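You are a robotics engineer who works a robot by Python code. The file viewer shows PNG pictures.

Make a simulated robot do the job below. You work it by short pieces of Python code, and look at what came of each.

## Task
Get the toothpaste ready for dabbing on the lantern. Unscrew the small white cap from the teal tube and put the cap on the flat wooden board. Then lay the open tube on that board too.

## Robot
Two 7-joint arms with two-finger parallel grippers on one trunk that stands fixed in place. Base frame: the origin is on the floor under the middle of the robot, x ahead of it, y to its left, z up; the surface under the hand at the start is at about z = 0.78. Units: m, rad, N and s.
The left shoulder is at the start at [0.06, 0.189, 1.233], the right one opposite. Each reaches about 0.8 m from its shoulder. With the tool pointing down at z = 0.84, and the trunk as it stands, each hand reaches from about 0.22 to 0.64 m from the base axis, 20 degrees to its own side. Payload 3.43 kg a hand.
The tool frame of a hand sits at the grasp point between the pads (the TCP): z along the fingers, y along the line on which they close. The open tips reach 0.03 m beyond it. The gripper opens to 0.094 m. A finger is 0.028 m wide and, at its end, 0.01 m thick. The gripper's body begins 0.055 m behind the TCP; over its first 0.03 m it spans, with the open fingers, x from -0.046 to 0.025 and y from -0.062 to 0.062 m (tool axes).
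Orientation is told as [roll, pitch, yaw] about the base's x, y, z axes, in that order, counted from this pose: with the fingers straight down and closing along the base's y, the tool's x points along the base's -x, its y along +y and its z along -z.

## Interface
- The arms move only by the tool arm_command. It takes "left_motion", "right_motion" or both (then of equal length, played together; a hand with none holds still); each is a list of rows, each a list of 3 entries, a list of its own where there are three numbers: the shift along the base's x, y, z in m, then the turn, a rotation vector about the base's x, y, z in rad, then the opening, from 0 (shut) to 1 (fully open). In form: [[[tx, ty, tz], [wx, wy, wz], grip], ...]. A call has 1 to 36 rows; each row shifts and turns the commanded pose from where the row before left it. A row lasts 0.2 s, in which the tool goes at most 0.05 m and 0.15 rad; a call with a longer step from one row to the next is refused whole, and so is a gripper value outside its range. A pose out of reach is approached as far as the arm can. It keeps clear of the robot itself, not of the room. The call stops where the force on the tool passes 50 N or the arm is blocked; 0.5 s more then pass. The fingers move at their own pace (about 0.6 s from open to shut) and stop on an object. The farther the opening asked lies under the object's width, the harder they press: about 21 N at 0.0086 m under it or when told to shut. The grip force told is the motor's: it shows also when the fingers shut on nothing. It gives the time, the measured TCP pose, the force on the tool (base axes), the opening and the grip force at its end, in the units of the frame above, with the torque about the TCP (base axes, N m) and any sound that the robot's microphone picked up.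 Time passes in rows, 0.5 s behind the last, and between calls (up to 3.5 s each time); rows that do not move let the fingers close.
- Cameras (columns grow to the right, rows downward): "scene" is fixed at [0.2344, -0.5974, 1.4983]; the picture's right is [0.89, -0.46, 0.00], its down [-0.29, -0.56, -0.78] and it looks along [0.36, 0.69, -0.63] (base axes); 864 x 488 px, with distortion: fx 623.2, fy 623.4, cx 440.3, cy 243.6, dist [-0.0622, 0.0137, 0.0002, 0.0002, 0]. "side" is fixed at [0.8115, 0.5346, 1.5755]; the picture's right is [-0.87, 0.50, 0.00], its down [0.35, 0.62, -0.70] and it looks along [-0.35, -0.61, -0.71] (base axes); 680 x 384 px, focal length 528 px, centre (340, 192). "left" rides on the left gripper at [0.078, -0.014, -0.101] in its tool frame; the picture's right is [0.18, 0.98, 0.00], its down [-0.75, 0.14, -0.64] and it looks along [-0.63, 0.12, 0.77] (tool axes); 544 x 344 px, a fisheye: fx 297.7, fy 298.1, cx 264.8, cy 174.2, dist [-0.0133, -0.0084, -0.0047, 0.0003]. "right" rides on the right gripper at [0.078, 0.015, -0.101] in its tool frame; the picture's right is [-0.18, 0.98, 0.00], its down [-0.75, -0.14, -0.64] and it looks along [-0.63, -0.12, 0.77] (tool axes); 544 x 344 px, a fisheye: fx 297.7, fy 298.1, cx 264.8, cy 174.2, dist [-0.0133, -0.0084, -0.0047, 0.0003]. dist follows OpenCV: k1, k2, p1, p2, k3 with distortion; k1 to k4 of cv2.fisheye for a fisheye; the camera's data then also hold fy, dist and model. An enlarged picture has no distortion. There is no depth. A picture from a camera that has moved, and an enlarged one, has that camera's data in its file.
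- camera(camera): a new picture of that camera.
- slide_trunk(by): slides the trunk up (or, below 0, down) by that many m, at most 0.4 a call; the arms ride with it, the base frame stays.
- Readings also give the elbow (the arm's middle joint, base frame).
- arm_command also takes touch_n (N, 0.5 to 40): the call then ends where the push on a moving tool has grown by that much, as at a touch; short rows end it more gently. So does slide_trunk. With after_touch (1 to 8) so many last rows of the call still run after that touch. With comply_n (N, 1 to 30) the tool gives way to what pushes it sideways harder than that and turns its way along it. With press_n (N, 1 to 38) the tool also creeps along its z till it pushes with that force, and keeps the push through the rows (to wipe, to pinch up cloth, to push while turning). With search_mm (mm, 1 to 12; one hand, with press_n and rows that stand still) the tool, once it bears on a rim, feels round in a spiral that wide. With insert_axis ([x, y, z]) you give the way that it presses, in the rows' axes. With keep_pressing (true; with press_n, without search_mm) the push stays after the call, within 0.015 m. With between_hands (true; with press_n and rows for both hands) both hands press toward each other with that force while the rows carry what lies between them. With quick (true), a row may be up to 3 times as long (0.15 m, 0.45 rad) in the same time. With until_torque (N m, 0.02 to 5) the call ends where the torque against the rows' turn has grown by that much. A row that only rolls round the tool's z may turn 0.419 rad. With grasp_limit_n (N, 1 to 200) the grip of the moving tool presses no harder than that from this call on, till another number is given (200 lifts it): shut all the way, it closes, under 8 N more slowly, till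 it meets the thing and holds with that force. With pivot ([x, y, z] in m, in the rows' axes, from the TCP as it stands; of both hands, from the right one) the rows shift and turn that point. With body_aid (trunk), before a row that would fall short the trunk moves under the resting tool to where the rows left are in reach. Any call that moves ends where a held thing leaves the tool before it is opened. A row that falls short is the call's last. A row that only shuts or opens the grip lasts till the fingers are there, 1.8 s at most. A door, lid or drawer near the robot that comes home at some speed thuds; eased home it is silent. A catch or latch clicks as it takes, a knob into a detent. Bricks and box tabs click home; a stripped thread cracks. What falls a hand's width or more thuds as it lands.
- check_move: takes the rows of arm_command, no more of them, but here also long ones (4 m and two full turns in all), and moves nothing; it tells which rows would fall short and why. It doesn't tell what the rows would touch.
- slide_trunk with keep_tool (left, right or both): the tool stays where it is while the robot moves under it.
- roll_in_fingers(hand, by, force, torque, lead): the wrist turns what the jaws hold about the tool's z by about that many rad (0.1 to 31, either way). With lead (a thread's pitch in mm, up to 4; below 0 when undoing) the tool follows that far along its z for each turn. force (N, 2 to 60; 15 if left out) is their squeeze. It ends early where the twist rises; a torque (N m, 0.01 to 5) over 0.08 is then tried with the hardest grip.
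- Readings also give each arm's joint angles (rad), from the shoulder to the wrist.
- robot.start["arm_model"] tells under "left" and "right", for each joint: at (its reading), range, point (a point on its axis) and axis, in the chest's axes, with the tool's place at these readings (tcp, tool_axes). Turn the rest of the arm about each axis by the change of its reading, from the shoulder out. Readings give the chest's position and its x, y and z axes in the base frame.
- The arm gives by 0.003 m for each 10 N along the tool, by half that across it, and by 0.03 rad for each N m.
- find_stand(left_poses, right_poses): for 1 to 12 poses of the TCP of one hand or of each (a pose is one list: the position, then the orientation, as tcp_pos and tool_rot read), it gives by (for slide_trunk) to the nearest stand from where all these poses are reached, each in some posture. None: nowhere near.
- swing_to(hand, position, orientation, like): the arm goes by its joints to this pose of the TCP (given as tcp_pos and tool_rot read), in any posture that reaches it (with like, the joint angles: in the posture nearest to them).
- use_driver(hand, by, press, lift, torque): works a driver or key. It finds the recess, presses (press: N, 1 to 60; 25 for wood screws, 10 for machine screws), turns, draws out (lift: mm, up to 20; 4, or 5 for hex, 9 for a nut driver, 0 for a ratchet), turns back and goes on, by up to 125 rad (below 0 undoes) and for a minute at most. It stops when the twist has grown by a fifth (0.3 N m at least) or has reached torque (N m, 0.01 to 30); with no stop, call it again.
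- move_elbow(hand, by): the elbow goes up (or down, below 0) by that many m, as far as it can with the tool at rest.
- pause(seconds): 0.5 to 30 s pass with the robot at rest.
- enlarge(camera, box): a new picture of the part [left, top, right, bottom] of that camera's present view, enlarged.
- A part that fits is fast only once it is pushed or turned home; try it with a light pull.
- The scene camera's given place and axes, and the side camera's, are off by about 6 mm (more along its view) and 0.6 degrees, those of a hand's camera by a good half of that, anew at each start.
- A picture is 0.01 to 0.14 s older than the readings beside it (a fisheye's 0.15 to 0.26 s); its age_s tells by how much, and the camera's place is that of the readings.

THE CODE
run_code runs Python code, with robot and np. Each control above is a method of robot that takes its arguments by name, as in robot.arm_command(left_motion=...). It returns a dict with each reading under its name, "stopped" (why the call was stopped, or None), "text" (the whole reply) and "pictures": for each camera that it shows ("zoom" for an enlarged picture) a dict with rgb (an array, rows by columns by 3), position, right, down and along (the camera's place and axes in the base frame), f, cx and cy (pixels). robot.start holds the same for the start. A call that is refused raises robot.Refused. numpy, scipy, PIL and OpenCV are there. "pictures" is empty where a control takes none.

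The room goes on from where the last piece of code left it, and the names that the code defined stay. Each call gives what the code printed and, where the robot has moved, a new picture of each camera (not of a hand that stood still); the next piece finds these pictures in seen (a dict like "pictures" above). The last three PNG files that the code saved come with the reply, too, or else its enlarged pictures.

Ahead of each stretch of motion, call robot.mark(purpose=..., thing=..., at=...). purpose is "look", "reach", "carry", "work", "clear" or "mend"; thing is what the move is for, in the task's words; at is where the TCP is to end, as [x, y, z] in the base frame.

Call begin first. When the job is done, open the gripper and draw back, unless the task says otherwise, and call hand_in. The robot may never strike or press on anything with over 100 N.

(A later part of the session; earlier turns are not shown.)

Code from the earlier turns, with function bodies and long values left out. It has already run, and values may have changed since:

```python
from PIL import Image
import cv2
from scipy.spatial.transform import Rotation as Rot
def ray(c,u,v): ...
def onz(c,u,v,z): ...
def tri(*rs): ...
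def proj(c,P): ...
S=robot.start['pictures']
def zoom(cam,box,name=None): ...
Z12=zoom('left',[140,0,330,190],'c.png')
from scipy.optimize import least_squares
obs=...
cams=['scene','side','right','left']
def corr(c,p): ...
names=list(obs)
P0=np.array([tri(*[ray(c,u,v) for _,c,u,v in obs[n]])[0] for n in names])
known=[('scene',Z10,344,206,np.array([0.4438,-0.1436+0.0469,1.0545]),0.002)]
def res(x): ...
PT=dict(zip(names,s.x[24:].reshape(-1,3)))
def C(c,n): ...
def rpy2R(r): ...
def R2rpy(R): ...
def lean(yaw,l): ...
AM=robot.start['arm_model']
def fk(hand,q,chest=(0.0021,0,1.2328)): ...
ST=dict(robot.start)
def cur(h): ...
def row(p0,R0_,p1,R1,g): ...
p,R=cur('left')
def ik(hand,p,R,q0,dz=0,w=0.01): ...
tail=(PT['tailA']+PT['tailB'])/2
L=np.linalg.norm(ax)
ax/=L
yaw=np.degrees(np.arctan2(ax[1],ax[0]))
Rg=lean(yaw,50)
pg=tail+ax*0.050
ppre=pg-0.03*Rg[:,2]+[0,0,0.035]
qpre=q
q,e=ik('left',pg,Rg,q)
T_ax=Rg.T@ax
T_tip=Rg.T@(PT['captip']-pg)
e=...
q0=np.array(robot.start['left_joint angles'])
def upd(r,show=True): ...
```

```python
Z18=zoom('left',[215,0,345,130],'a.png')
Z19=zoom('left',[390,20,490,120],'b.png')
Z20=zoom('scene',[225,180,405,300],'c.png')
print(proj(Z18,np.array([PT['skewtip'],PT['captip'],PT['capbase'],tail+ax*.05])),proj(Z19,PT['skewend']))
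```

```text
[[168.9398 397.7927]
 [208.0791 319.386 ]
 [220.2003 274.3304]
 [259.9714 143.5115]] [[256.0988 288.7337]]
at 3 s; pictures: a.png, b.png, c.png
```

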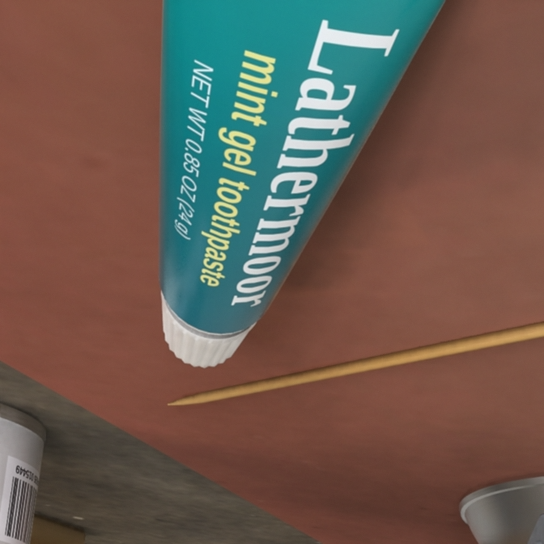

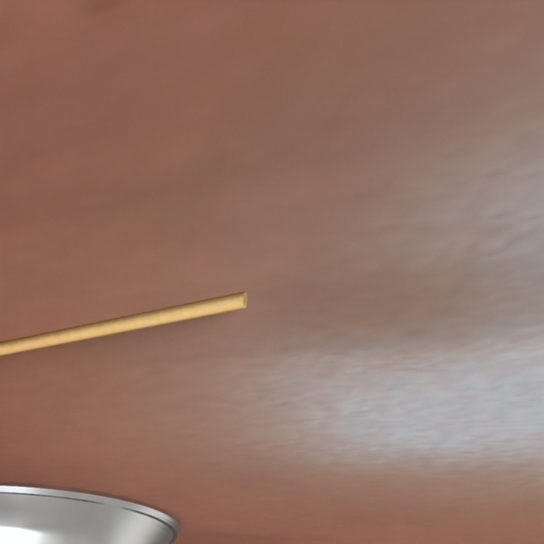

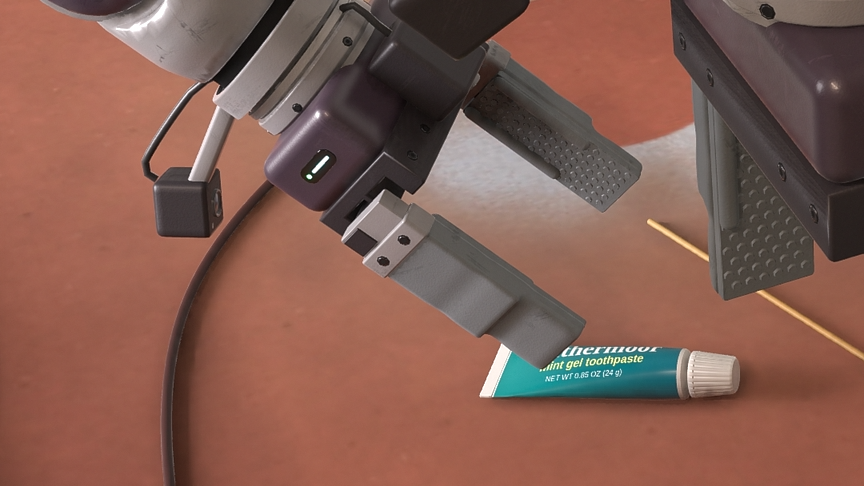

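```python
def corr(c,p):
    B=np.c_[c['right'],c['down'],c['along']];d=dict(c)
    R=Rot.from_rotvec(B@p[3:]).as_matrix()
    d['position']=np.array(c['position'])+B@p[:3]
    for k in('right','down','along'): d[k]=R@np.array(c[k])
    return d
obs['skewtip'].append(('left',Z18,166,405));obs['skewend'].append(('left',Z19,245,300))
pL,RL=cur('left');pS=np.array(robot.start['left_tcp_pos']);RS=rpy2R(robot.start['left_tool_rot'])
print(proj(Z12,np.array([pS+RS@[.014,-.047,.03],pS+RS@[-.014,-.047,.03]])))
known.append(('scene',Z20,622.5,190,pL+RL@[0,.047,.03],0.001))
def res(x):
    cp=x[:24].reshape(4,6);P=x[24:].reshape(-1,3);r=[]
    for i,n in enumerate(names):
        for cn,c,u,v in obs[n]:
            o,d=ray(corr(c,cp[cams.index(cn)]),u,v);r+=list(np.cross(P[i]-o,d)/(0.0012 if n.startswith('cap') else 0.0007))
    for cn,c,u,v,p,s in known:
        o,d=ray(corr(c,cp[cams.index(cn)]),u,v);r+=list(np.cross(p-o,d)/s)
    for i,s in enumerate([1,1,.55,.55]):
        r+=list(cp[i,:3]/(0.004*s))+list(cp[i,3:]/(0.006*s))
    zs=[P[names.index(k),2] for k in ('bA','bB','bC','bD')]
    r+=list((np.array(zs)-np.mean(zs))/0.0005)
    r+=[(P[names.index('skewtip'),2]-P[names.index('skewend'),2])/.0005,(P[names.index('spot1'),2]-P[names.index('spot2'),2])/.0005,(P[names.index('skewtip'),2]-P[names.index('spot2'),2]-.002)/.001]
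    return np.array(r)
s=least_squares(res,np.r_[np.zeros(24),P0.ravel()])
CP=dict(zip(cams,s.x[:24].reshape(4,6)));PT=dict(zip(names,s.x[24:].reshape(-1,3)))
print(s.cost)
for k in CP:print(k,CP[k])
for k in PT:print(k,PT[k])
tail=(PT['tailA']+PT['tailB'])/2; ax=PT['captip']-tail; L=np.linalg.norm(ax); ax/=L
c=C(Z18,'left')
for (u,v,z) in ((160,290,.7895),(256,322,.7895),(163,5,.785),(440,8,.785)):
    P=onz(c,u,v,z);print(P,(P-tail)@ax,(P-tail)@Rg[:,1],(P-pL)@RL[:,1])
```

```text
[[136.2437 293.1351]
 [138.7797 413.2326]]
14.99377630344824
scene [ 0.0019 -0.0008 -0.002   0.0032  0.0025 -0.0072]
side [ 0.0017 -0.0017  0.0004 -0.      0.0046 -0.0042]
right [-0.0008 -0.0028  0.0012  0.0035 -0.0001 -0.0011]
left [-0.001  -0.0016 -0.0031  0.0016 -0.0024 -0.0004]
captip [0.5267 0.1523 0.7931]
capbase [0.5114 0.1625 0.7913]
tailA [0.4274 0.1976 0.7842]
tailB [0.4477 0.2282 0.7828]
skewtip [0.6078 0.0947 0.7808]
skewend [0.5388 0.2837 0.7809]
bA [ 0.639  -0.1102  0.7957]
bB [ 0.825  -0.0884  0.7961]
bC [ 0.8439 -0.2355  0.7962]
bD [ 0.6558 -0.2572  0.7963]
can [ 0.6181 -0.0017  0.9837]
spot1 [ 0.5185 -0.1704  0.7789]
spot2 [ 0.7935 -0.071   0.7787]
[0.515  0.1475 0.7895] 0.10091187793927787 -0.010218677538998425 -0.014440732674614893
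[0.5326 0.1608 0.7895] 0.10801860891042135 0.010677015830174275 0.0064057483443502065
[0.4489 0.1858 0.785 ] 0.02467027435892066 -0.016024374833652343 -0.019741329705676425
[0.4589 0.2184 0.785 ] 0.014669617336838347 0.016553713615817353 0.012905244402633508
at 3 s; pictures: none, as the robot has not moved
```

```python
def path(p0,Ra,p1,Rb,g0,g1=None,n=None,v=0.04,w=0.12,ease=True):
    if g1 is None:g1=g0
    d=np.subtract(p1,p0);rv=Rot.from_matrix(Rb@Ra.T).as_rotvec()
    k=1.2 if ease else 1
    if n is None:n=max(1,int(np.ceil(k*max(np.linalg.norm(d)/v,np.linalg.norm(rv)/w))))
    wt=np.ones(n)
    if ease and n>=4: wt[0]=wt[-1]=.5
    wt/=wt.sum();cs=np.cumsum(wt)
    return [[list(map(float,d*a)),list(map(float,rv*a)),float(np.clip(g0+(g1-g0)*c,0,1))] for a,c in zip(wt,cs)]
yaw=np.degrees(np.arctan2(ax[1],ax[0]))
Rg=lean(yaw,50);pg=tail+ax*0.050;pg[2]=0.8112
robot.mark(purpose='reach',thing='teal tube',at=list(map(float,pg)))
r=upd(robot.arm_command(left_motion=path(pL,RL,pg,Rg,1,0.48,n=8),touch_n=3))
```

```text
time: 5.7
left_tcp_pos: [0.4775, 0.1863, 0.8105]
left_tool_rot: [-0.004, -0.88, -0.602]
left_force: [-0.3, 0.5, 0.8]
left_ft_torque: [0.01, 0.0, 0.0]
left_finger_gap: 0.0449
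left_grip_force: 0.3
left_joint angles: [0.295, 1.3, 0.435, 1.55, -0.822, -0.974, -0.133]
left_elbow: [0.3496, 0.2766, 1.2158]
right_tcp_pos: [0.4435, -0.1435, 1.0848]
right_tool_rot: [-0.001, 0.001, 0.001]
right_force: [0.0, -0.3, -0.2]
right_ft_torque: [-0.01, 0.0, 0.01]
right_finger_gap: 0.0938
right_grip_force: 0.1
right_joint angles: [-0.117, 0.321, 0.426, 1.696, 0.0, 0.698, 0.117]
right_elbow: [0.2423, -0.1677, 1.4801]
left joints allow a turn about the tool's z of: [2.967, -3.142]
trunk travel left (down, up): [-0.805, 0.185]
chest position: [0.0017, 0.0002, 1.2328]
chest axes: [[1.0, 0.0, -0.0018], [0.0, 1.0, -0.0005], [0.0018, 0.0005, 1.0]]
at 6 s; pictures: scene, left, side
```

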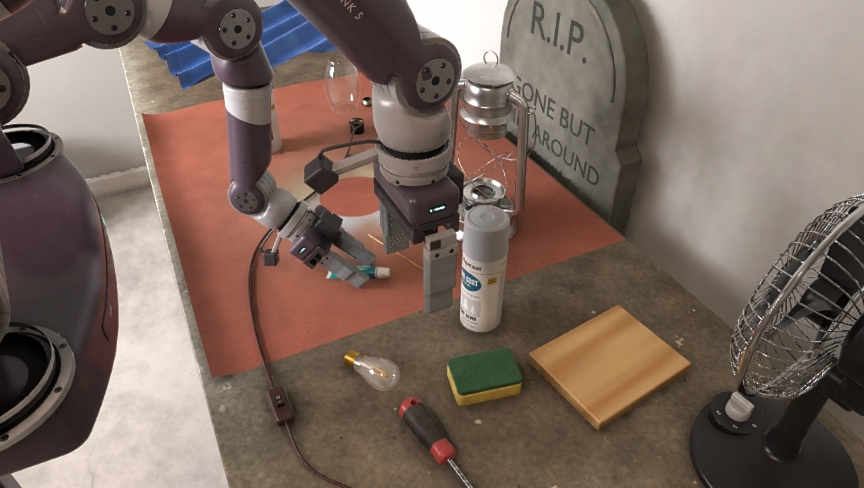

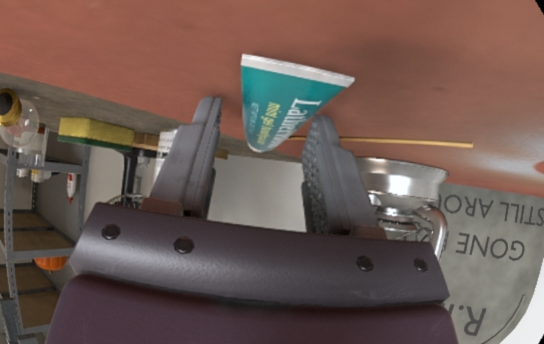

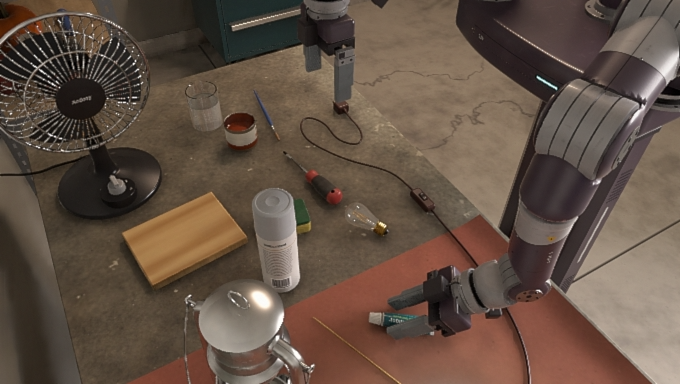

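```python
Z21=zoom('left',[180,20,380,220],'a.png')
Z22=zoom('scene',[305,235,415,297],'b.png')
Z23=zoom('side',[355,280,465,342],'c.png')
```

```text
at 6 s; pictures: a.png, b.png, c.png
```

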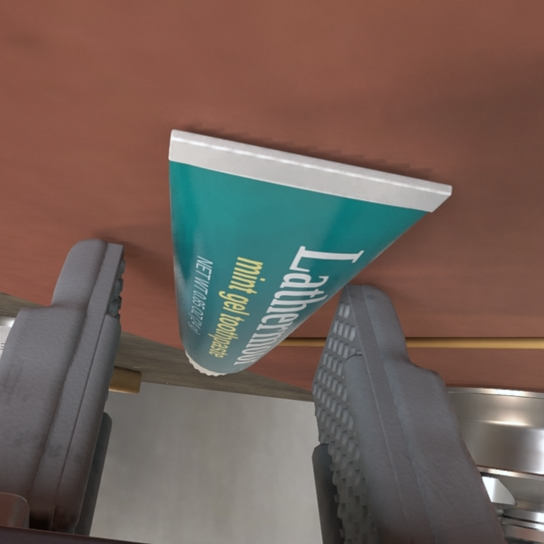

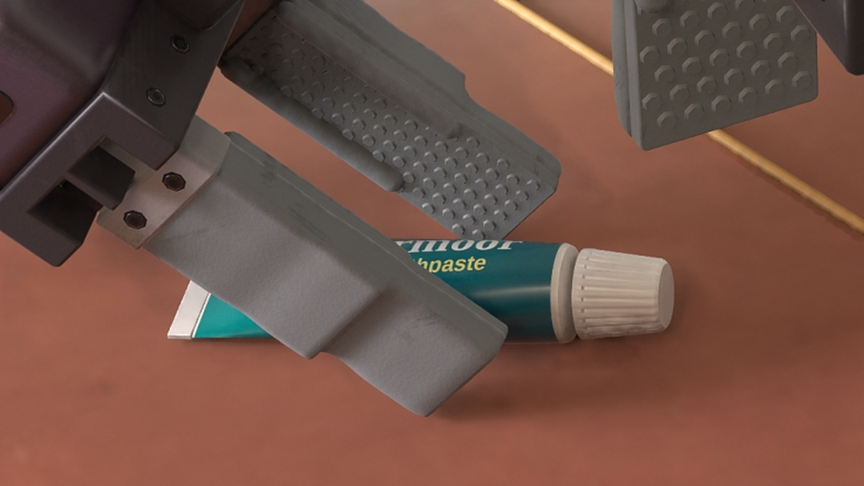

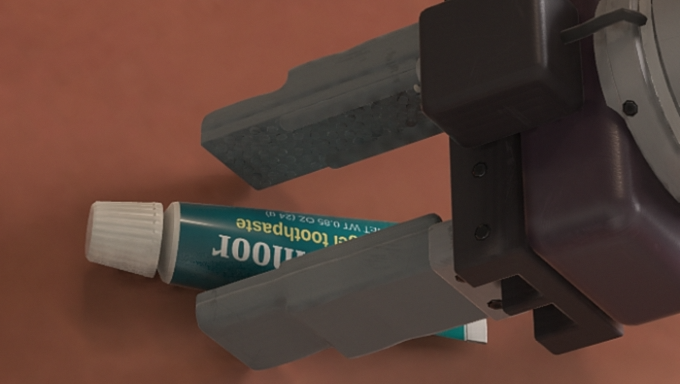

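```python
robot.mark(purpose='reach',thing='teal tube',at=list(map(float,pg)))
Zr=[0.,0.,0.]
r=upd(robot.arm_command(left_motion=[[Zr,Zr,0.]],grasp_limit_n=12))
Z21=zoom('left',[180,20,380,220],'a.png')
Z22=zoom('scene',[305,235,415,297],'b.png')
Z23=zoom('side',[355,280,465,342],'c.png')
```

```text
time: 7.2
left_tcp_pos: [0.4775, 0.1858, 0.8106]
left_tool_rot: [-0.013, -0.876, -0.594]
left_force: [-0.7, 0.3, 1.0]
left_mean force: [-0.14, 0.15, 0.18]
left_ft_torque: [0.03, 0.02, 0.03]
left_finger_gap: 0.0263
left_grip_force: 12.1
left_joint angles: [0.293, 1.299, 0.433, 1.552, -0.822, -0.969, -0.126]
left_elbow: [0.3496, 0.2766, 1.2158]
right_tcp_pos: [0.4436, -0.1435, 1.0847]
right_tool_rot: [-0.001, 0.001, 0.001]
right_force: [0.2, -0.1, -0.1]
right_mean force: [-0.02, 0.06, 0.2]
right_ft_torque: [-0.02, -0.02, 0.01]
right_finger_gap: 0.0938
right_grip_force: 0.1
right_joint angles: [-0.117, 0.321, 0.426, 1.696, 0.0, 0.698, 0.117]
right_elbow: [0.2423, -0.1677, 1.4801]
left joints allow a turn about the tool's z of: [2.967, -3.142]
trunk travel left (down, up): [-0.805, 0.185]
chest position: [0.0018, 0.0002, 1.2328]
chest axes: [[1.0, 0.0, -0.0019], [0.0, 1.0, -0.0005], [0.0019, 0.0005, 1.0]]
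at 7 s; pictures: scene, left, side, a.png, b.png, c.png
```

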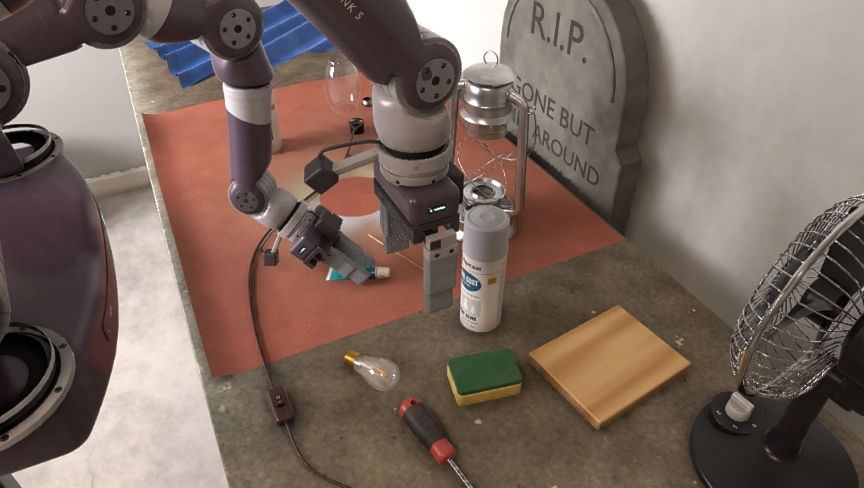

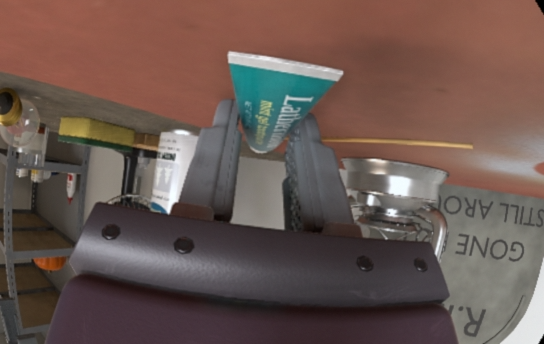

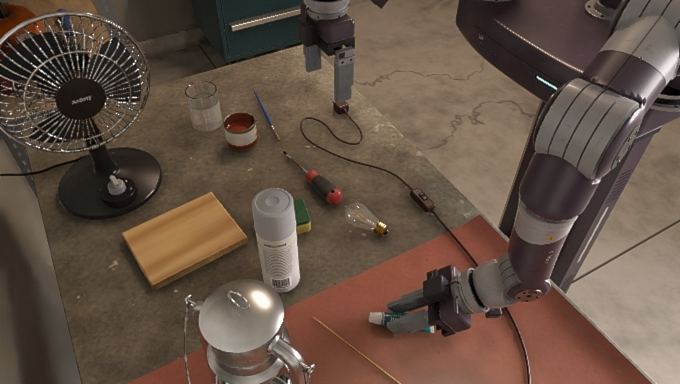

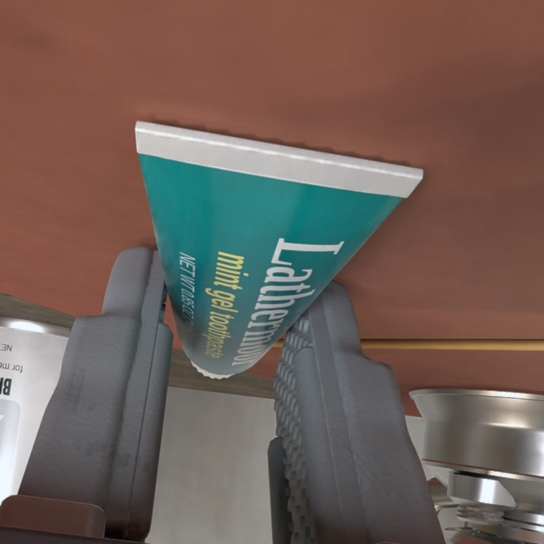

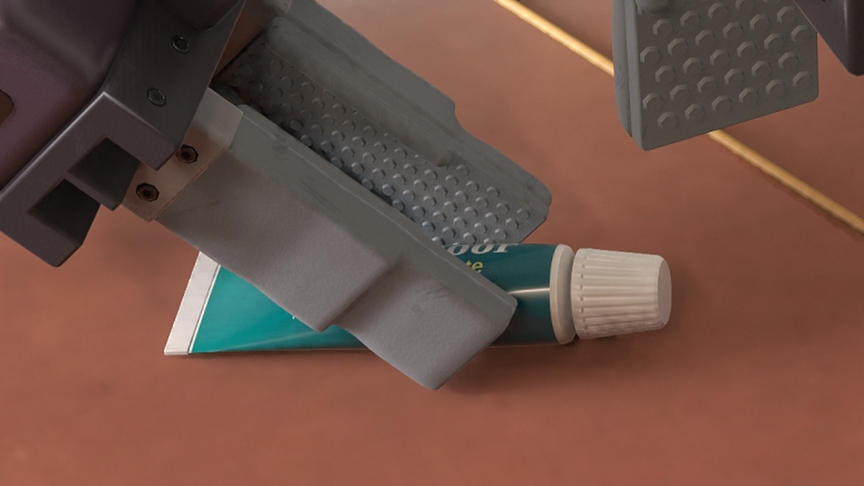

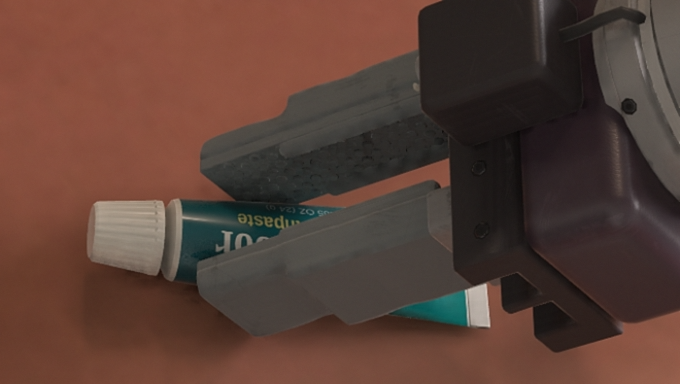

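```python
pL,RL=cur('left');pG,RG=pL.copy(),RL.copy()
tA=tri(ray(C(Z21,'left'),136,123),ray(C(Z22,'scene'),165,355));tB=tri(ray(C(Z21,'left'),423,171),ray(C(Z23,'side'),491,327))
ct=tri(ray(C(Z22,'scene'),664,292),ray(C(Z23,'side'),91,232))
print(tA,tB,ct)
tl=(tA[0]+tB[0])/2;a=ct[0]-tl;print(np.linalg.norm(a));a/=np.linalg.norm(a)
T_ax=RL.T@a;T_tip=RL.T@(ct[0]-pL);T_tail=RL.T@(tl-pL);print(T_ax,T_tip,T_tail)
pU=np.array([0.41,0.05,0.96]);RU=lean(-80,105)
def rframe(a,xh=(-1.,0,0)):
    z=-a;x=np.array(xh);x=x-z*(x@z);x/=np.linalg.norm(x);return np.c_[x,np.cross(z,x),z]
aU=RU@T_ax;tipU=pU+RU@T_tip;Rr=rframe(aU);pr=tipU+aU*0.06
print(aU,tipU,pr)
def rows_from(poses,gs):
    return [row(*poses[i],*poses[i+1],gs[i+1]) for i in range(len(poses)-1)]
def sm(t): t=np.clip(t,0,1);return t*t*(3-2*t)
def slerp(Ra,Rb,t): return Rot.from_rotvec(Rot.from_matrix(Rb@Ra.T).as_rotvec()*t).as_matrix()@Ra
n=18;pR,RR=cur('right')
LP=[];RP=[]
for t in np.linspace(0,1,n+1):
    u=sm((t-.15)/.85);p=pL+(pU-pL)*u;p[2]=pL[2]+(pU[2]-pL[2])*sm(t/.75)
    LP.append((p,slerp(RL,RU,u)))
    v=sm((t-.3)/.7);RP.append((pR+(pr-pR)*v,slerp(RR,Rr,v)))
lm=rows_from(LP,[0]*(n+1));rm=rows_from(RP,[1-0.58*sm((t-.3)/.7) for t in np.linspace(0,1,n+1)])
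print([round((p+R@[.085,-.014,-.11])[2],3) for p,R in LP])
print(max(np.linalg.norm(x[1]) for x in lm))
print(robot.check_move(left_motion=lm,right_motion=rm)['text'])
```

```text
(array([0.4254, 0.1947, 0.7817]), [np.float64(0.0003876782951496342), np.float64(0.00038767829514951347)]) (array([0.4436, 0.2241, 0.7807]), [np.float64(0.0005357736497247661), np.float64(0.0005357736497247171)]) (array([0.527 , 0.1526, 0.7937]), [np.float64(0.0001968017196330651), np.float64(0.00019680171963299276)])
0.10923471854322302
[-0.7229  0.0526  0.6889] [-0.0251  0.001   0.0566] [ 0.0538 -0.0048 -0.0186]
[ 0.1348 -0.4619  0.8766] [0.4193 0.0027 0.9989] [ 0.4274 -0.025   1.0515]
[np.float64(0.816), np.float64(0.818), np.float64(0.825), np.float64(0.835), np.float64(0.845), np.float64(0.855), np.float64(0.863), np.float64(0.871), np.float64(0.876), np.float64(0.88), np.float64(0.882), np.float64(0.881), np.float64(0.878), np.float64(0.873), np.float64(0.865), np.float64(0.858), np.float64(0.853), np.float64(0.85), np.float64(0.849)]
0.11935023612172291
every row is in reach
at 7 s; pictures: scene, side
```

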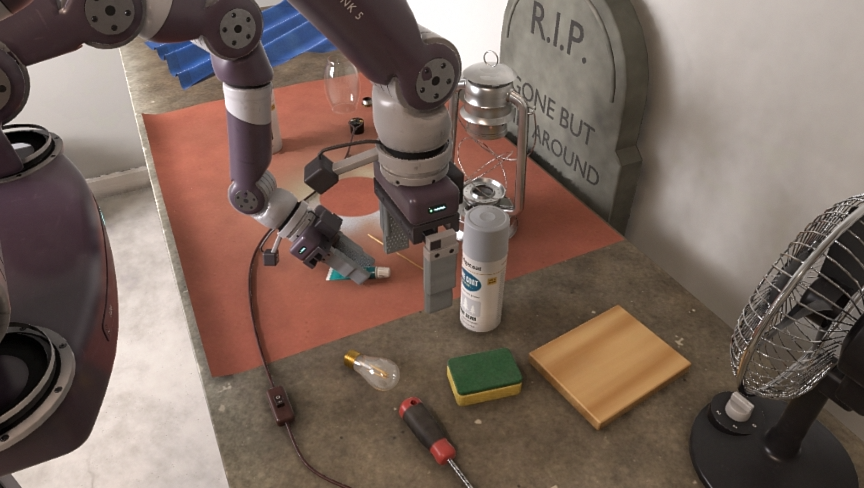

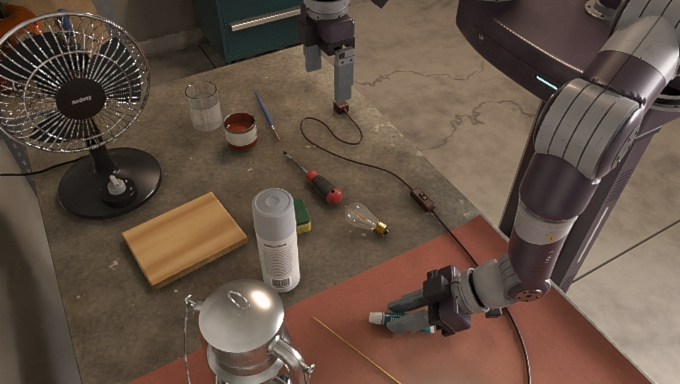

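```python
robot.mark(purpose='carry',thing='teal tube, cap up toward the right hand',at=list(map(float,pU)))
r=upd(robot.arm_command(left_motion=lm,right_motion=rm))
Z24=zoom('left',[180,20,380,220],'a.png')
Z25=zoom('right',[190,20,350,180],'b.png')
u,v=proj(C(S['side'],'side'),tipU)[0];Z26=zoom('side',[int(u-70),int(v-35),int(u+70),int(v+45)],'c.png')
```

```text
time: 11.9
left_tcp_pos: [0.4117, 0.0488, 0.9606]
left_tool_rot: [3.136, -1.309, 1.76]
left_force: [-0.3, 0.8, -0.2]
left_ft_torque: [0.01, 0.0, -0.04]
left_finger_gap: 0.0263
left_grip_force: 12.8
left_joint angles: [0.171, 1.426, 0.412, 1.37, -1.578, -1.833, -0.072]
left_elbow: [0.3608, 0.2416, 1.1813]
right_tcp_pos: [0.4251, -0.0248, 1.0534]
right_tool_rot: [0.486, 0.123, 0.063]
right_force: [0.0, 0.2, -0.6]
right_ft_torque: [0.02, 0.03, -0.01]
right_finger_gap: 0.04
right_grip_force: 0.1
right_joint angles: [-0.175, 0.445, 0.515, 1.592, 0.728, 0.796, -0.431]
right_elbow: [0.2764, -0.1542, 1.4379]
left joints allow a turn about the tool's z of: [3.142, -2.967]
right joints allow a turn about the tool's z of: [3.491, -2.618]
trunk travel left (down, up): [-0.805, 0.185]
chest position: [0.0018, 0.0, 1.2328]
chest axes: [[1.0, 0.0, -0.0019], [0.0, 1.0, -0.0004], [0.0019, 0.0004, 1.0]]
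at 12 s; pictures: scene, right, left, side, a.png, b.png, c.png
```

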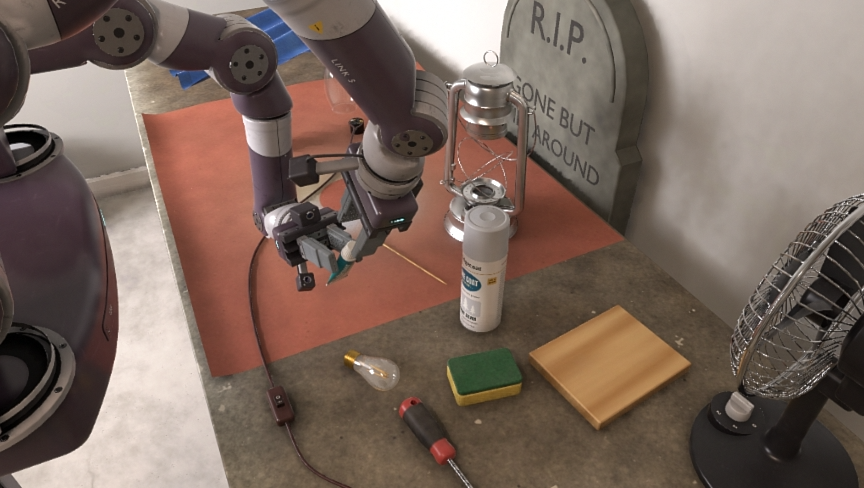

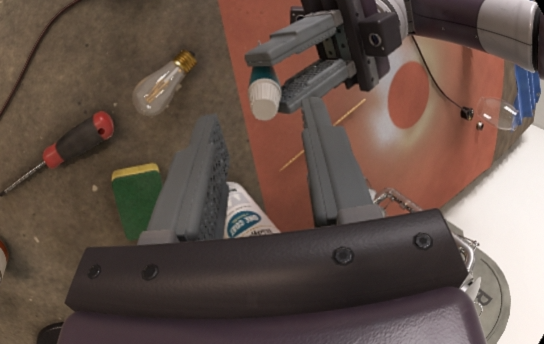

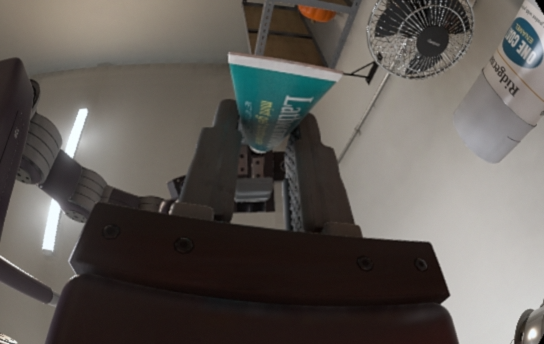

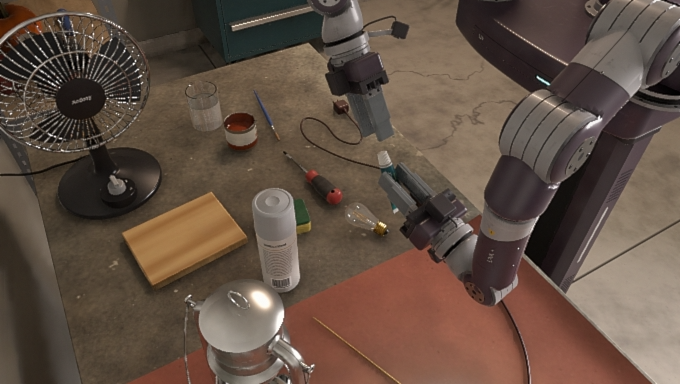

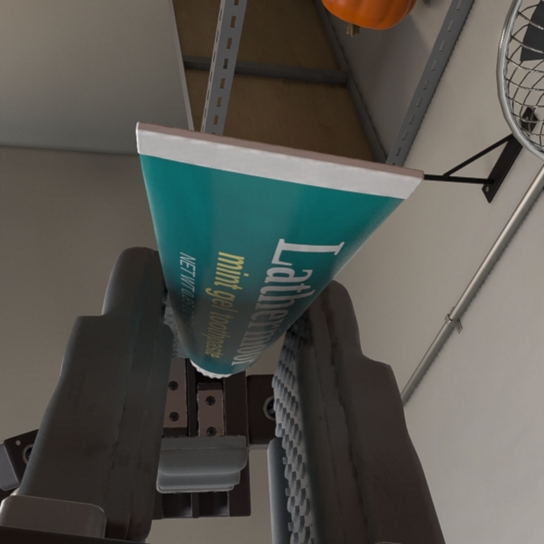

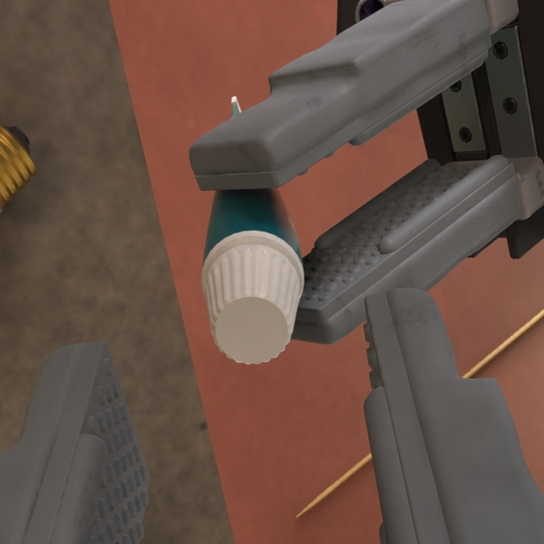

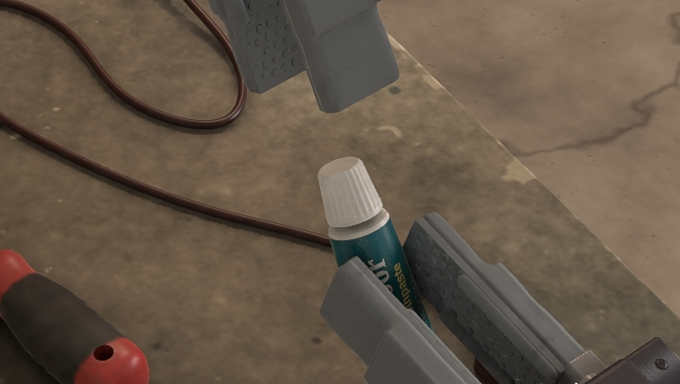

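```python
pL,RL=cur('left');pR,RR=cur('right')
tipP=pL+RL@T_tip;aP=RL@T_ax
print('pred tip in R tool',RR.T@(tipP-pR),RR.T@aP)
fc=np.array([pR+RR@[x,y,.03] for y in(-.02,.02) for x in(.014,-.014)])
print('right cam fingers',proj(C(Z25,'right'),fc),'raw',proj(Z25,fc))
print('right cam tip',proj(C(Z25,'right'),np.array([tipP,tipP-aP*.0185,pL+RL@RG.T@(tA[0]-pG)])))
print('side fingers',proj(C(Z26,'side'),fc))
print('side tip',proj(C(Z26,'side'),np.array([tipP,tipP-aP*.0185])))
t=tri(ray(C(Z25,'right'),252,330),ray(C(Z26,'side'),339,166));print(t,RR.T@(t[0]-pR))
Z27=zoom('scene',[300,215,410,290],'a.png')
print('scene',proj(C(Z27,'scene'),np.array([tipP,tipP-aP*.0185,pL+RL@RG.T@(tA[0]-pG),pL+RL@RG.T@(tB[0]-pG)])),proj(C(Z27,'scene'),fc))
Z28=zoom('side',[330,125,470,225],'b.png')
print('side',proj(C(Z28,'side'),np.array([tipP,tipP-aP*.0185,pL+RL@RG.T@(tA[0]-pG),pL+RL@RG.T@(tB[0]-pG)])))
```

```text
pred tip in R tool [-0.0046 -0.0016  0.0599] [-0.0002 -0.0018 -1.    ]
right cam fingers [[126.331  343.5445]
 [168.9256 481.3964]
 [376.6403 301.04  ]
 [392.0321 447.9743]] raw [[122.2528 324.6933]
 [165.1653 463.3488]
 [370.4515 281.6757]
 [386.4934 429.4635]]
right cam tip [[259.7562 338.2814]
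 [259.5582 296.5271]
 [238.7525  97.6909]]
side fingers [[325.7872  61.574 ]
 [260.1867  97.1873]
 [386.4329  76.712 ]
 [318.7192 113.9528]]
side tip [[336.4874 170.0533]
 [353.1488 217.0377]]
(array([0.4194, 0.0003, 0.9995]), [np.float64(0.00011092935271070532), np.float64(0.00011092935271057624)]) [-0.0025 -0.0028  0.0596]
scene [[423.5173 198.5263]
 [402.8843 240.9957]
 [242.6039 457.9795]
 [379.8139 399.1439]] [[402.6597 230.4463]
 [537.7688 198.0824]
 [329.1975  49.9472]
 [463.3119  21.1858]]
side [[268.0715 109.1812]
 [281.4007 146.7691]
 [370.4838 302.8288]
 [316.4463 342.294 ]]
at 12 s; pictures: a.png, b.png
```

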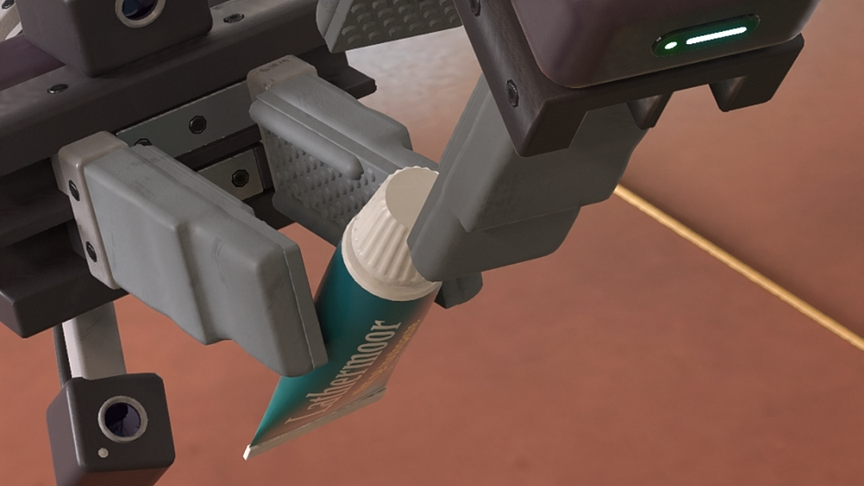

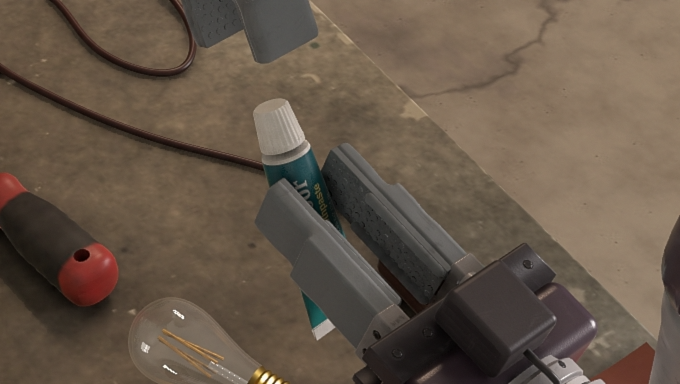

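```python
known+= [('right',Z25,106,343,pR+RR@[.014,-.0205,.03],.0004),('right',Z25,149,480,pR+RR@[-.014,-.0205,.03],.0006),('right',Z25,364,295,pR+RR@[.014,.0205,.03],.0004),('side',Z26,254,96,pR+RR@[-.014,-.0205,.03],.001)]
obs['skewtip'].append(('right',Z25,296,518))
obs['tip2']=[('right',Z25,252,330),('side',Z26,339,166),('scene',Z27,420,199)]
obs['tA2']=[('right',Z25,233,97),('scene',Z27,245,459)]
obs['tB2']=[('side',Z28,317,341),('scene',Z27,384,397)]
names=list(obs)
P0=np.array([tri(*[ray(c,u,v) for _,c,u,v in obs[n]])[0] for n in names])
s=least_squares(res,np.r_[np.zeros(24),P0.ravel()])
CP=dict(zip(cams,s.x[:24].reshape(4,6)));PT=dict(zip(names,s.x[24:].reshape(-1,3)))
print(s.cost)
for k in CP:print(k,CP[k])
for k in PT:print(k,PT[k])
print('tip in R',RR.T@(PT['tip2']-pR),[ (cn,proj(C(c,cn),PT['tip2'])[0]-[u,v]) for cn,c,u,v in obs['tip2']])
a1=tri(ray(C(Z24,'left'),136,124),ray(C(Z27,'scene'),245,459),ray(C(Z25,'right'),233,97));b1=tri(ray(C(Z24,'left'),424,172),ray(C(Z27,'scene'),384,397),ray(C(Z28,'side'),317,341))
print(a1,b1);tl2=(a1[0]+b1[0])/2;a2=PT['tip2']-tl2;print(np.linalg.norm(a2));a2/=np.linalg.norm(a2);print(RR.T@a2)
# overlay cap model
def overlay(Z,cn,tip,a,name):
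    im=Z['rgb'].copy();e1=np.cross(a,[1,0,0]);e1/=np.linalg.norm(e1);e2=np.cross(a,e1)
    for d,rad in((0,.0075),(.0185,.0102),(.0235,.011)):
        P=np.array([tip-a*d+rad*(e1*np.cos(t)+e2*np.sin(t)) for t in np.linspace(0,6.283,30)])
        for u,v in proj(C(Z,cn),P): cv2.circle(im,(int(round(u)),int(round(v))),1,(255,0,0),-1)
    Image.fromarray(im).save(name)
overlay(Z25,'right',PT['tip2'],a2,'a.png');overlay(Z26,'side',PT['tip2'],a2,'b.png');overlay(Z27,'scene',PT['tip2'],a2,'c.png')
```

```text
20.14817584864423
scene [ 0.0002 -0.0016  0.0006  0.0033  0.0034 -0.0077]
side [ 0.0025 -0.0016  0.0009 -0.001   0.0046 -0.0039]
right [ 0.002  -0.0022  0.0017  0.005  -0.0015 -0.0017]
left [-0.     -0.0013 -0.0029  0.0014 -0.0018 -0.0002]
captip [0.5268 0.1536 0.7935]
capbase [0.5115 0.1638 0.7916]
tailA [0.4281 0.2001 0.7833]
tailB [0.448  0.2294 0.7832]
skewtip [0.6078 0.0962 0.7813]
skewend [0.5389 0.2846 0.7813]
bA [ 0.6388 -0.1083  0.7961]
bB [ 0.8246 -0.0867  0.7965]
bC [ 0.8434 -0.2335  0.7967]
bD [ 0.6557 -0.255   0.7967]
can [ 0.6178 -0.0002  0.9838]
spot1 [ 0.5186 -0.1683  0.7792]
spot2 [ 0.7931 -0.0692  0.7791]
tip2 [0.4203 0.0026 1.0003]
tA2 [0.3897 0.0492 0.9051]
tB2 [0.4237 0.0566 0.9037]
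tip in R [-0.0034 -0.0004  0.0598] [('right', array([-0.1706,  0.0965])), ('side', array([-0.2398,  0.1134])), ('scene', array([-0.8982, -0.0965]))]
(array([0.3898, 0.0497, 0.9043]), [np.float64(0.0001911968930038312), np.float64(0.0002579329817507029), np.float64(0.00018665504270144411)]) (array([0.4236, 0.0564, 0.9035]), [np.float64(0.00041644861326038814), np.float64(0.0006558979021026764), np.float64(0.0005510337550719303)])
0.10965563385604316
[ 0.0142  0.0001 -0.9999]
at 12 s; pictures: a.png, b.png, c.png
```

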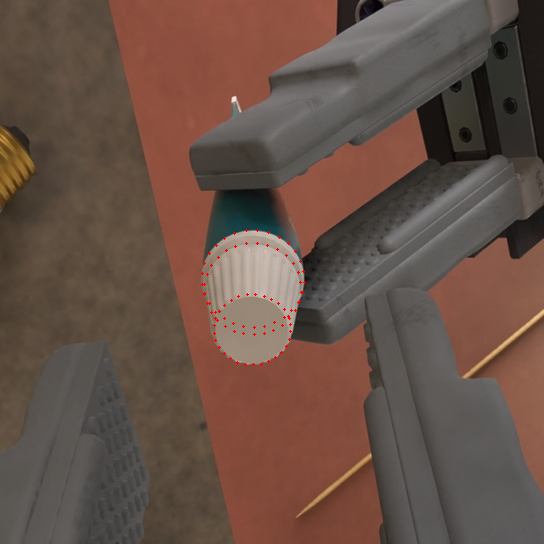

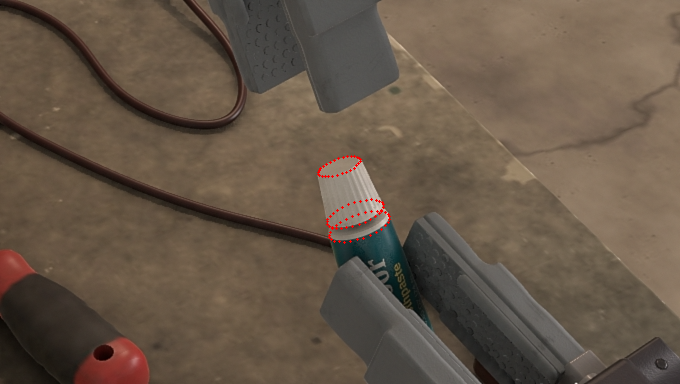

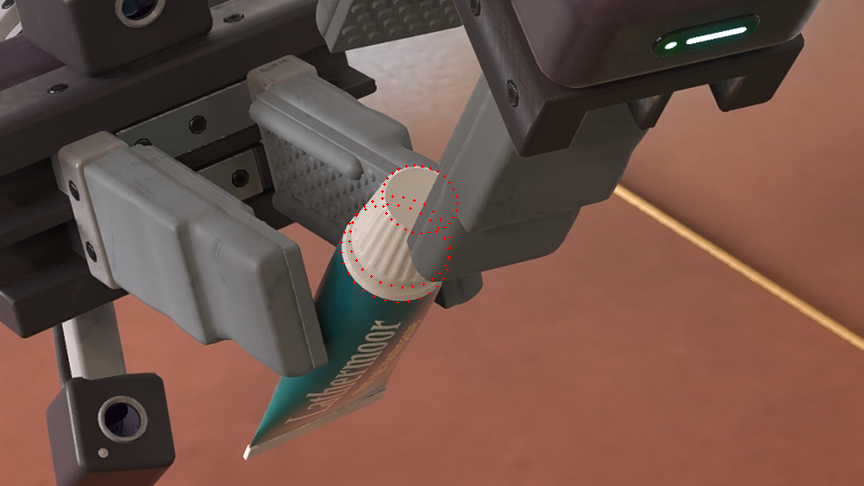

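```python
tipW=PT['tip2'].copy();aW=a2.copy()
T_tip=RL.T@(tipW-pL);T_ax=RL.T@aW
Rc=rframe(aW,RR[:,0]);pc=tipW+aW*0.0145
rm=path(pR,RR,pc,Rc,0.42,0.34,n=6)
lm=[[Zr,Zr,0.]]*6
robot.mark(purpose='reach',thing='small white cap',at=list(map(float,pc)))
r=upd(robot.arm_command(left_motion=lm,right_motion=rm,grasp_limit_n=20,touch_n=4))
pL,RL=cur('left');pR,RR=cur('right')
Z24=zoom('left',[180,20,380,220],'a.png')
Z25=zoom('right',[190,50,350,210])
Z26=zoom('side',[330,115,450,195])
overlay(Z25,'right',pR+RR@[0,0,.0145],-RR[:,2],'b.png');overlay(Z26,'side',pR+RR@[0,0,.0145],-RR[:,2],'c.png')
print(RR.T@(pL+RL@T_tip-pR),RR.T@RL@T_ax)
```

```text
time: 14.4
left_tcp_pos: [0.4116, 0.0477, 0.9616]
left_tool_rot: [3.14, -1.311, 1.747]
left_force: [-0.1, -0.1, 0.0]
left_ft_torque: [0.01, 0.01, -0.02]
left_finger_gap: 0.0261
left_grip_force: 20.7
left_joint angles: [0.169, 1.428, 0.407, 1.365, -1.581, -1.833, -0.063]
left_elbow: [0.3608, 0.2416, 1.1813]
right_tcp_pos: [0.4223, -0.0042, 1.0127]
right_tool_rot: [0.492, 0.105, 0.056]
right_force: [0.0, 0.1, 1.1]
right_ft_torque: [-0.03, -0.05, 0.0]
right_finger_gap: 0.0305
right_grip_force: 0.1
right_joint angles: [-0.225, 0.515, 0.578, 1.55, 0.841, 0.702, -0.515]
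right_elbow: [0.2878, -0.1358, 1.4101]
left joints allow a turn about the tool's z of: [3.142, -2.967]
right joints allow a turn about the tool's z of: [3.491, -2.618]
trunk travel left (down, up): [-0.805, 0.185]
chest position: [0.002, 0.0001, 1.2328]
chest axes: [[1.0, 0.0, -0.002], [0.0, 1.0, -0.0004], [0.002, 0.0004, 1.0]]
[ 0.001  -0.0005  0.0129] [-0.0019  0.0041 -1.    ]
at 14 s; pictures: scene, right, side, a.png, b.png, c.png
```

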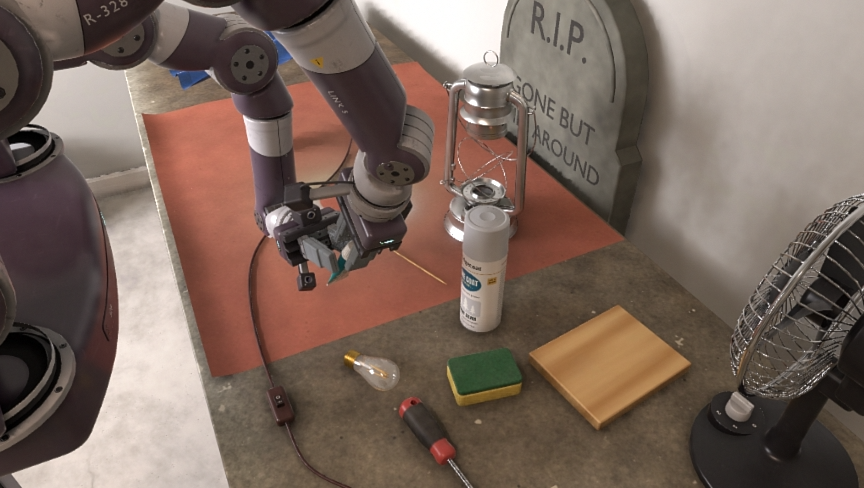

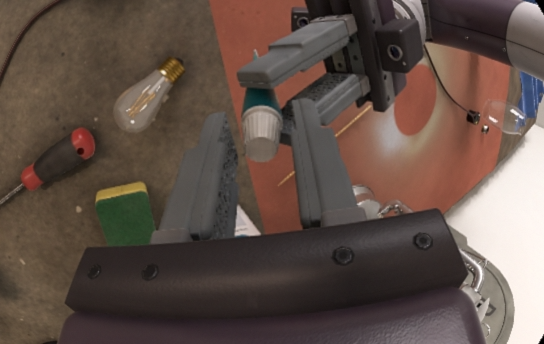

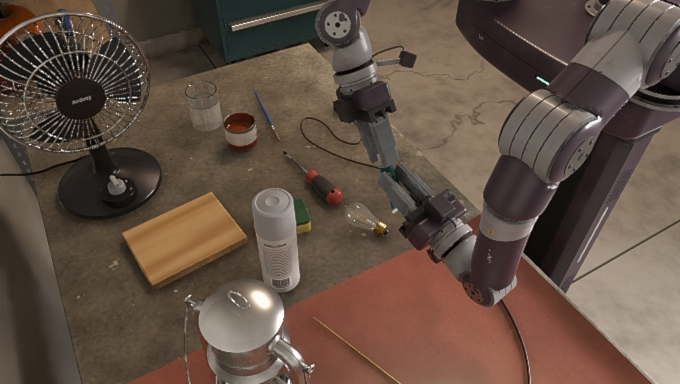

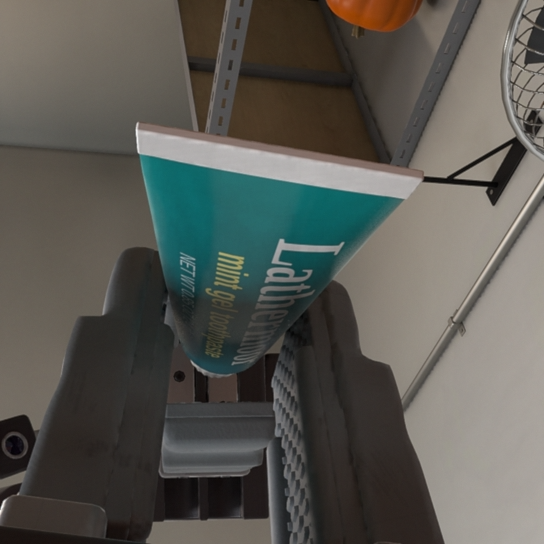

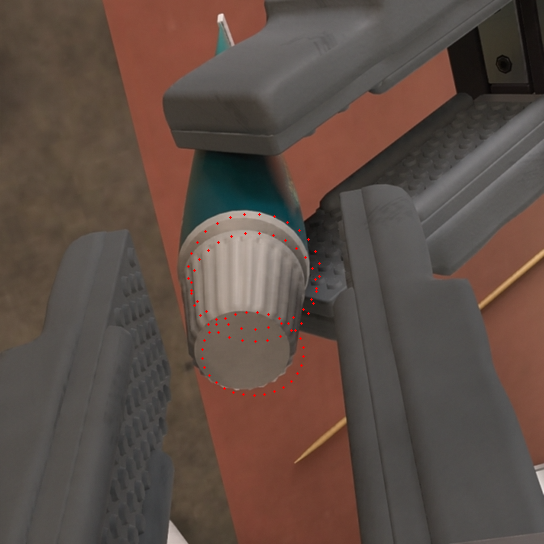

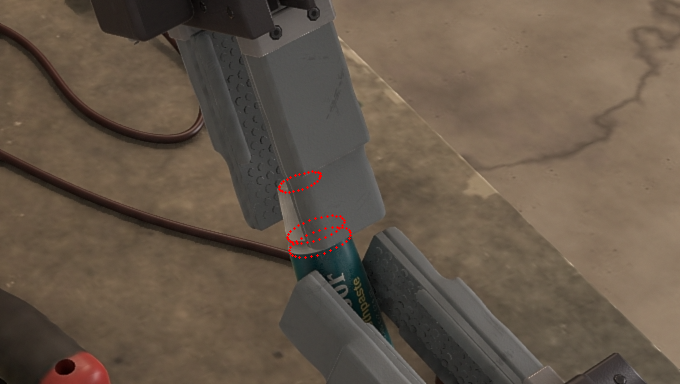

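```python
d=RR@np.array([0.0011,-0.0011,-0.0015])
robot.mark(purpose='reach',thing='small white cap',at=list(map(float,pR+d)))
r=upd(robot.arm_command(right_motion=[[list(map(float,d)),Zr,0.29],[Zr,Zr,0.]],grasp_limit_n=15))
pL,RL=cur('left');pR,RR=cur('right')
Z24=zoom('left',[180,20,380,220],'a.png')
Z25=zoom('right',[190,50,350,210])
Z26=zoom('scene',[300,215,410,290],'c.png')
overlay(Z25,'right',pR+RR@[0,0,.0145],-RR[:,2],'b.png')
print(RR.T@(pL+RL@T_tip-pR),RR.T@RL@T_ax)
```

```text
time: 15.3
left_tcp_pos: [0.4116, 0.0477, 0.9616]
left_tool_rot: [3.14, -1.311, 1.746]
left_force: [-0.3, -1.0, -0.2]
left_ft_torque: [0.02, 0.01, -0.02]
left_finger_gap: 0.0261
left_grip_force: 20.6
left_joint angles: [0.169, 1.428, 0.407, 1.365, -1.583, -1.833, -0.063]
left_elbow: [0.3608, 0.2416, 1.1813]
right_tcp_pos: [0.4227, -0.0071, 1.013]
right_tool_rot: [0.49, 0.109, 0.053]
right_force: [0.2, 0.7, -0.2]
right_ft_torque: [-0.03, -0.02, -0.03]
right_finger_gap: 0.0178
right_grip_force: 13.0
right_joint angles: [-0.222, 0.515, 0.576, 1.552, 0.836, 0.703, -0.511]
right_elbow: [0.2897, -0.1359, 1.4128]
right joints allow a turn about the tool's z of: [3.491, -2.618]
trunk travel left (down, up): [-0.805, 0.185]
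chest position: [0.0021, 0.0002, 1.2328]
chest axes: [[1.0, 0.0, -0.0021], [0.0, 1.0, -0.0005], [0.0021, 0.0005, 1.0]]
[0.0012 0.0019 0.0146] [ 0.0007  0.0023 -1.    ]
at 15 s; pictures: scene, right, side, a.png, c.png, b.png
```

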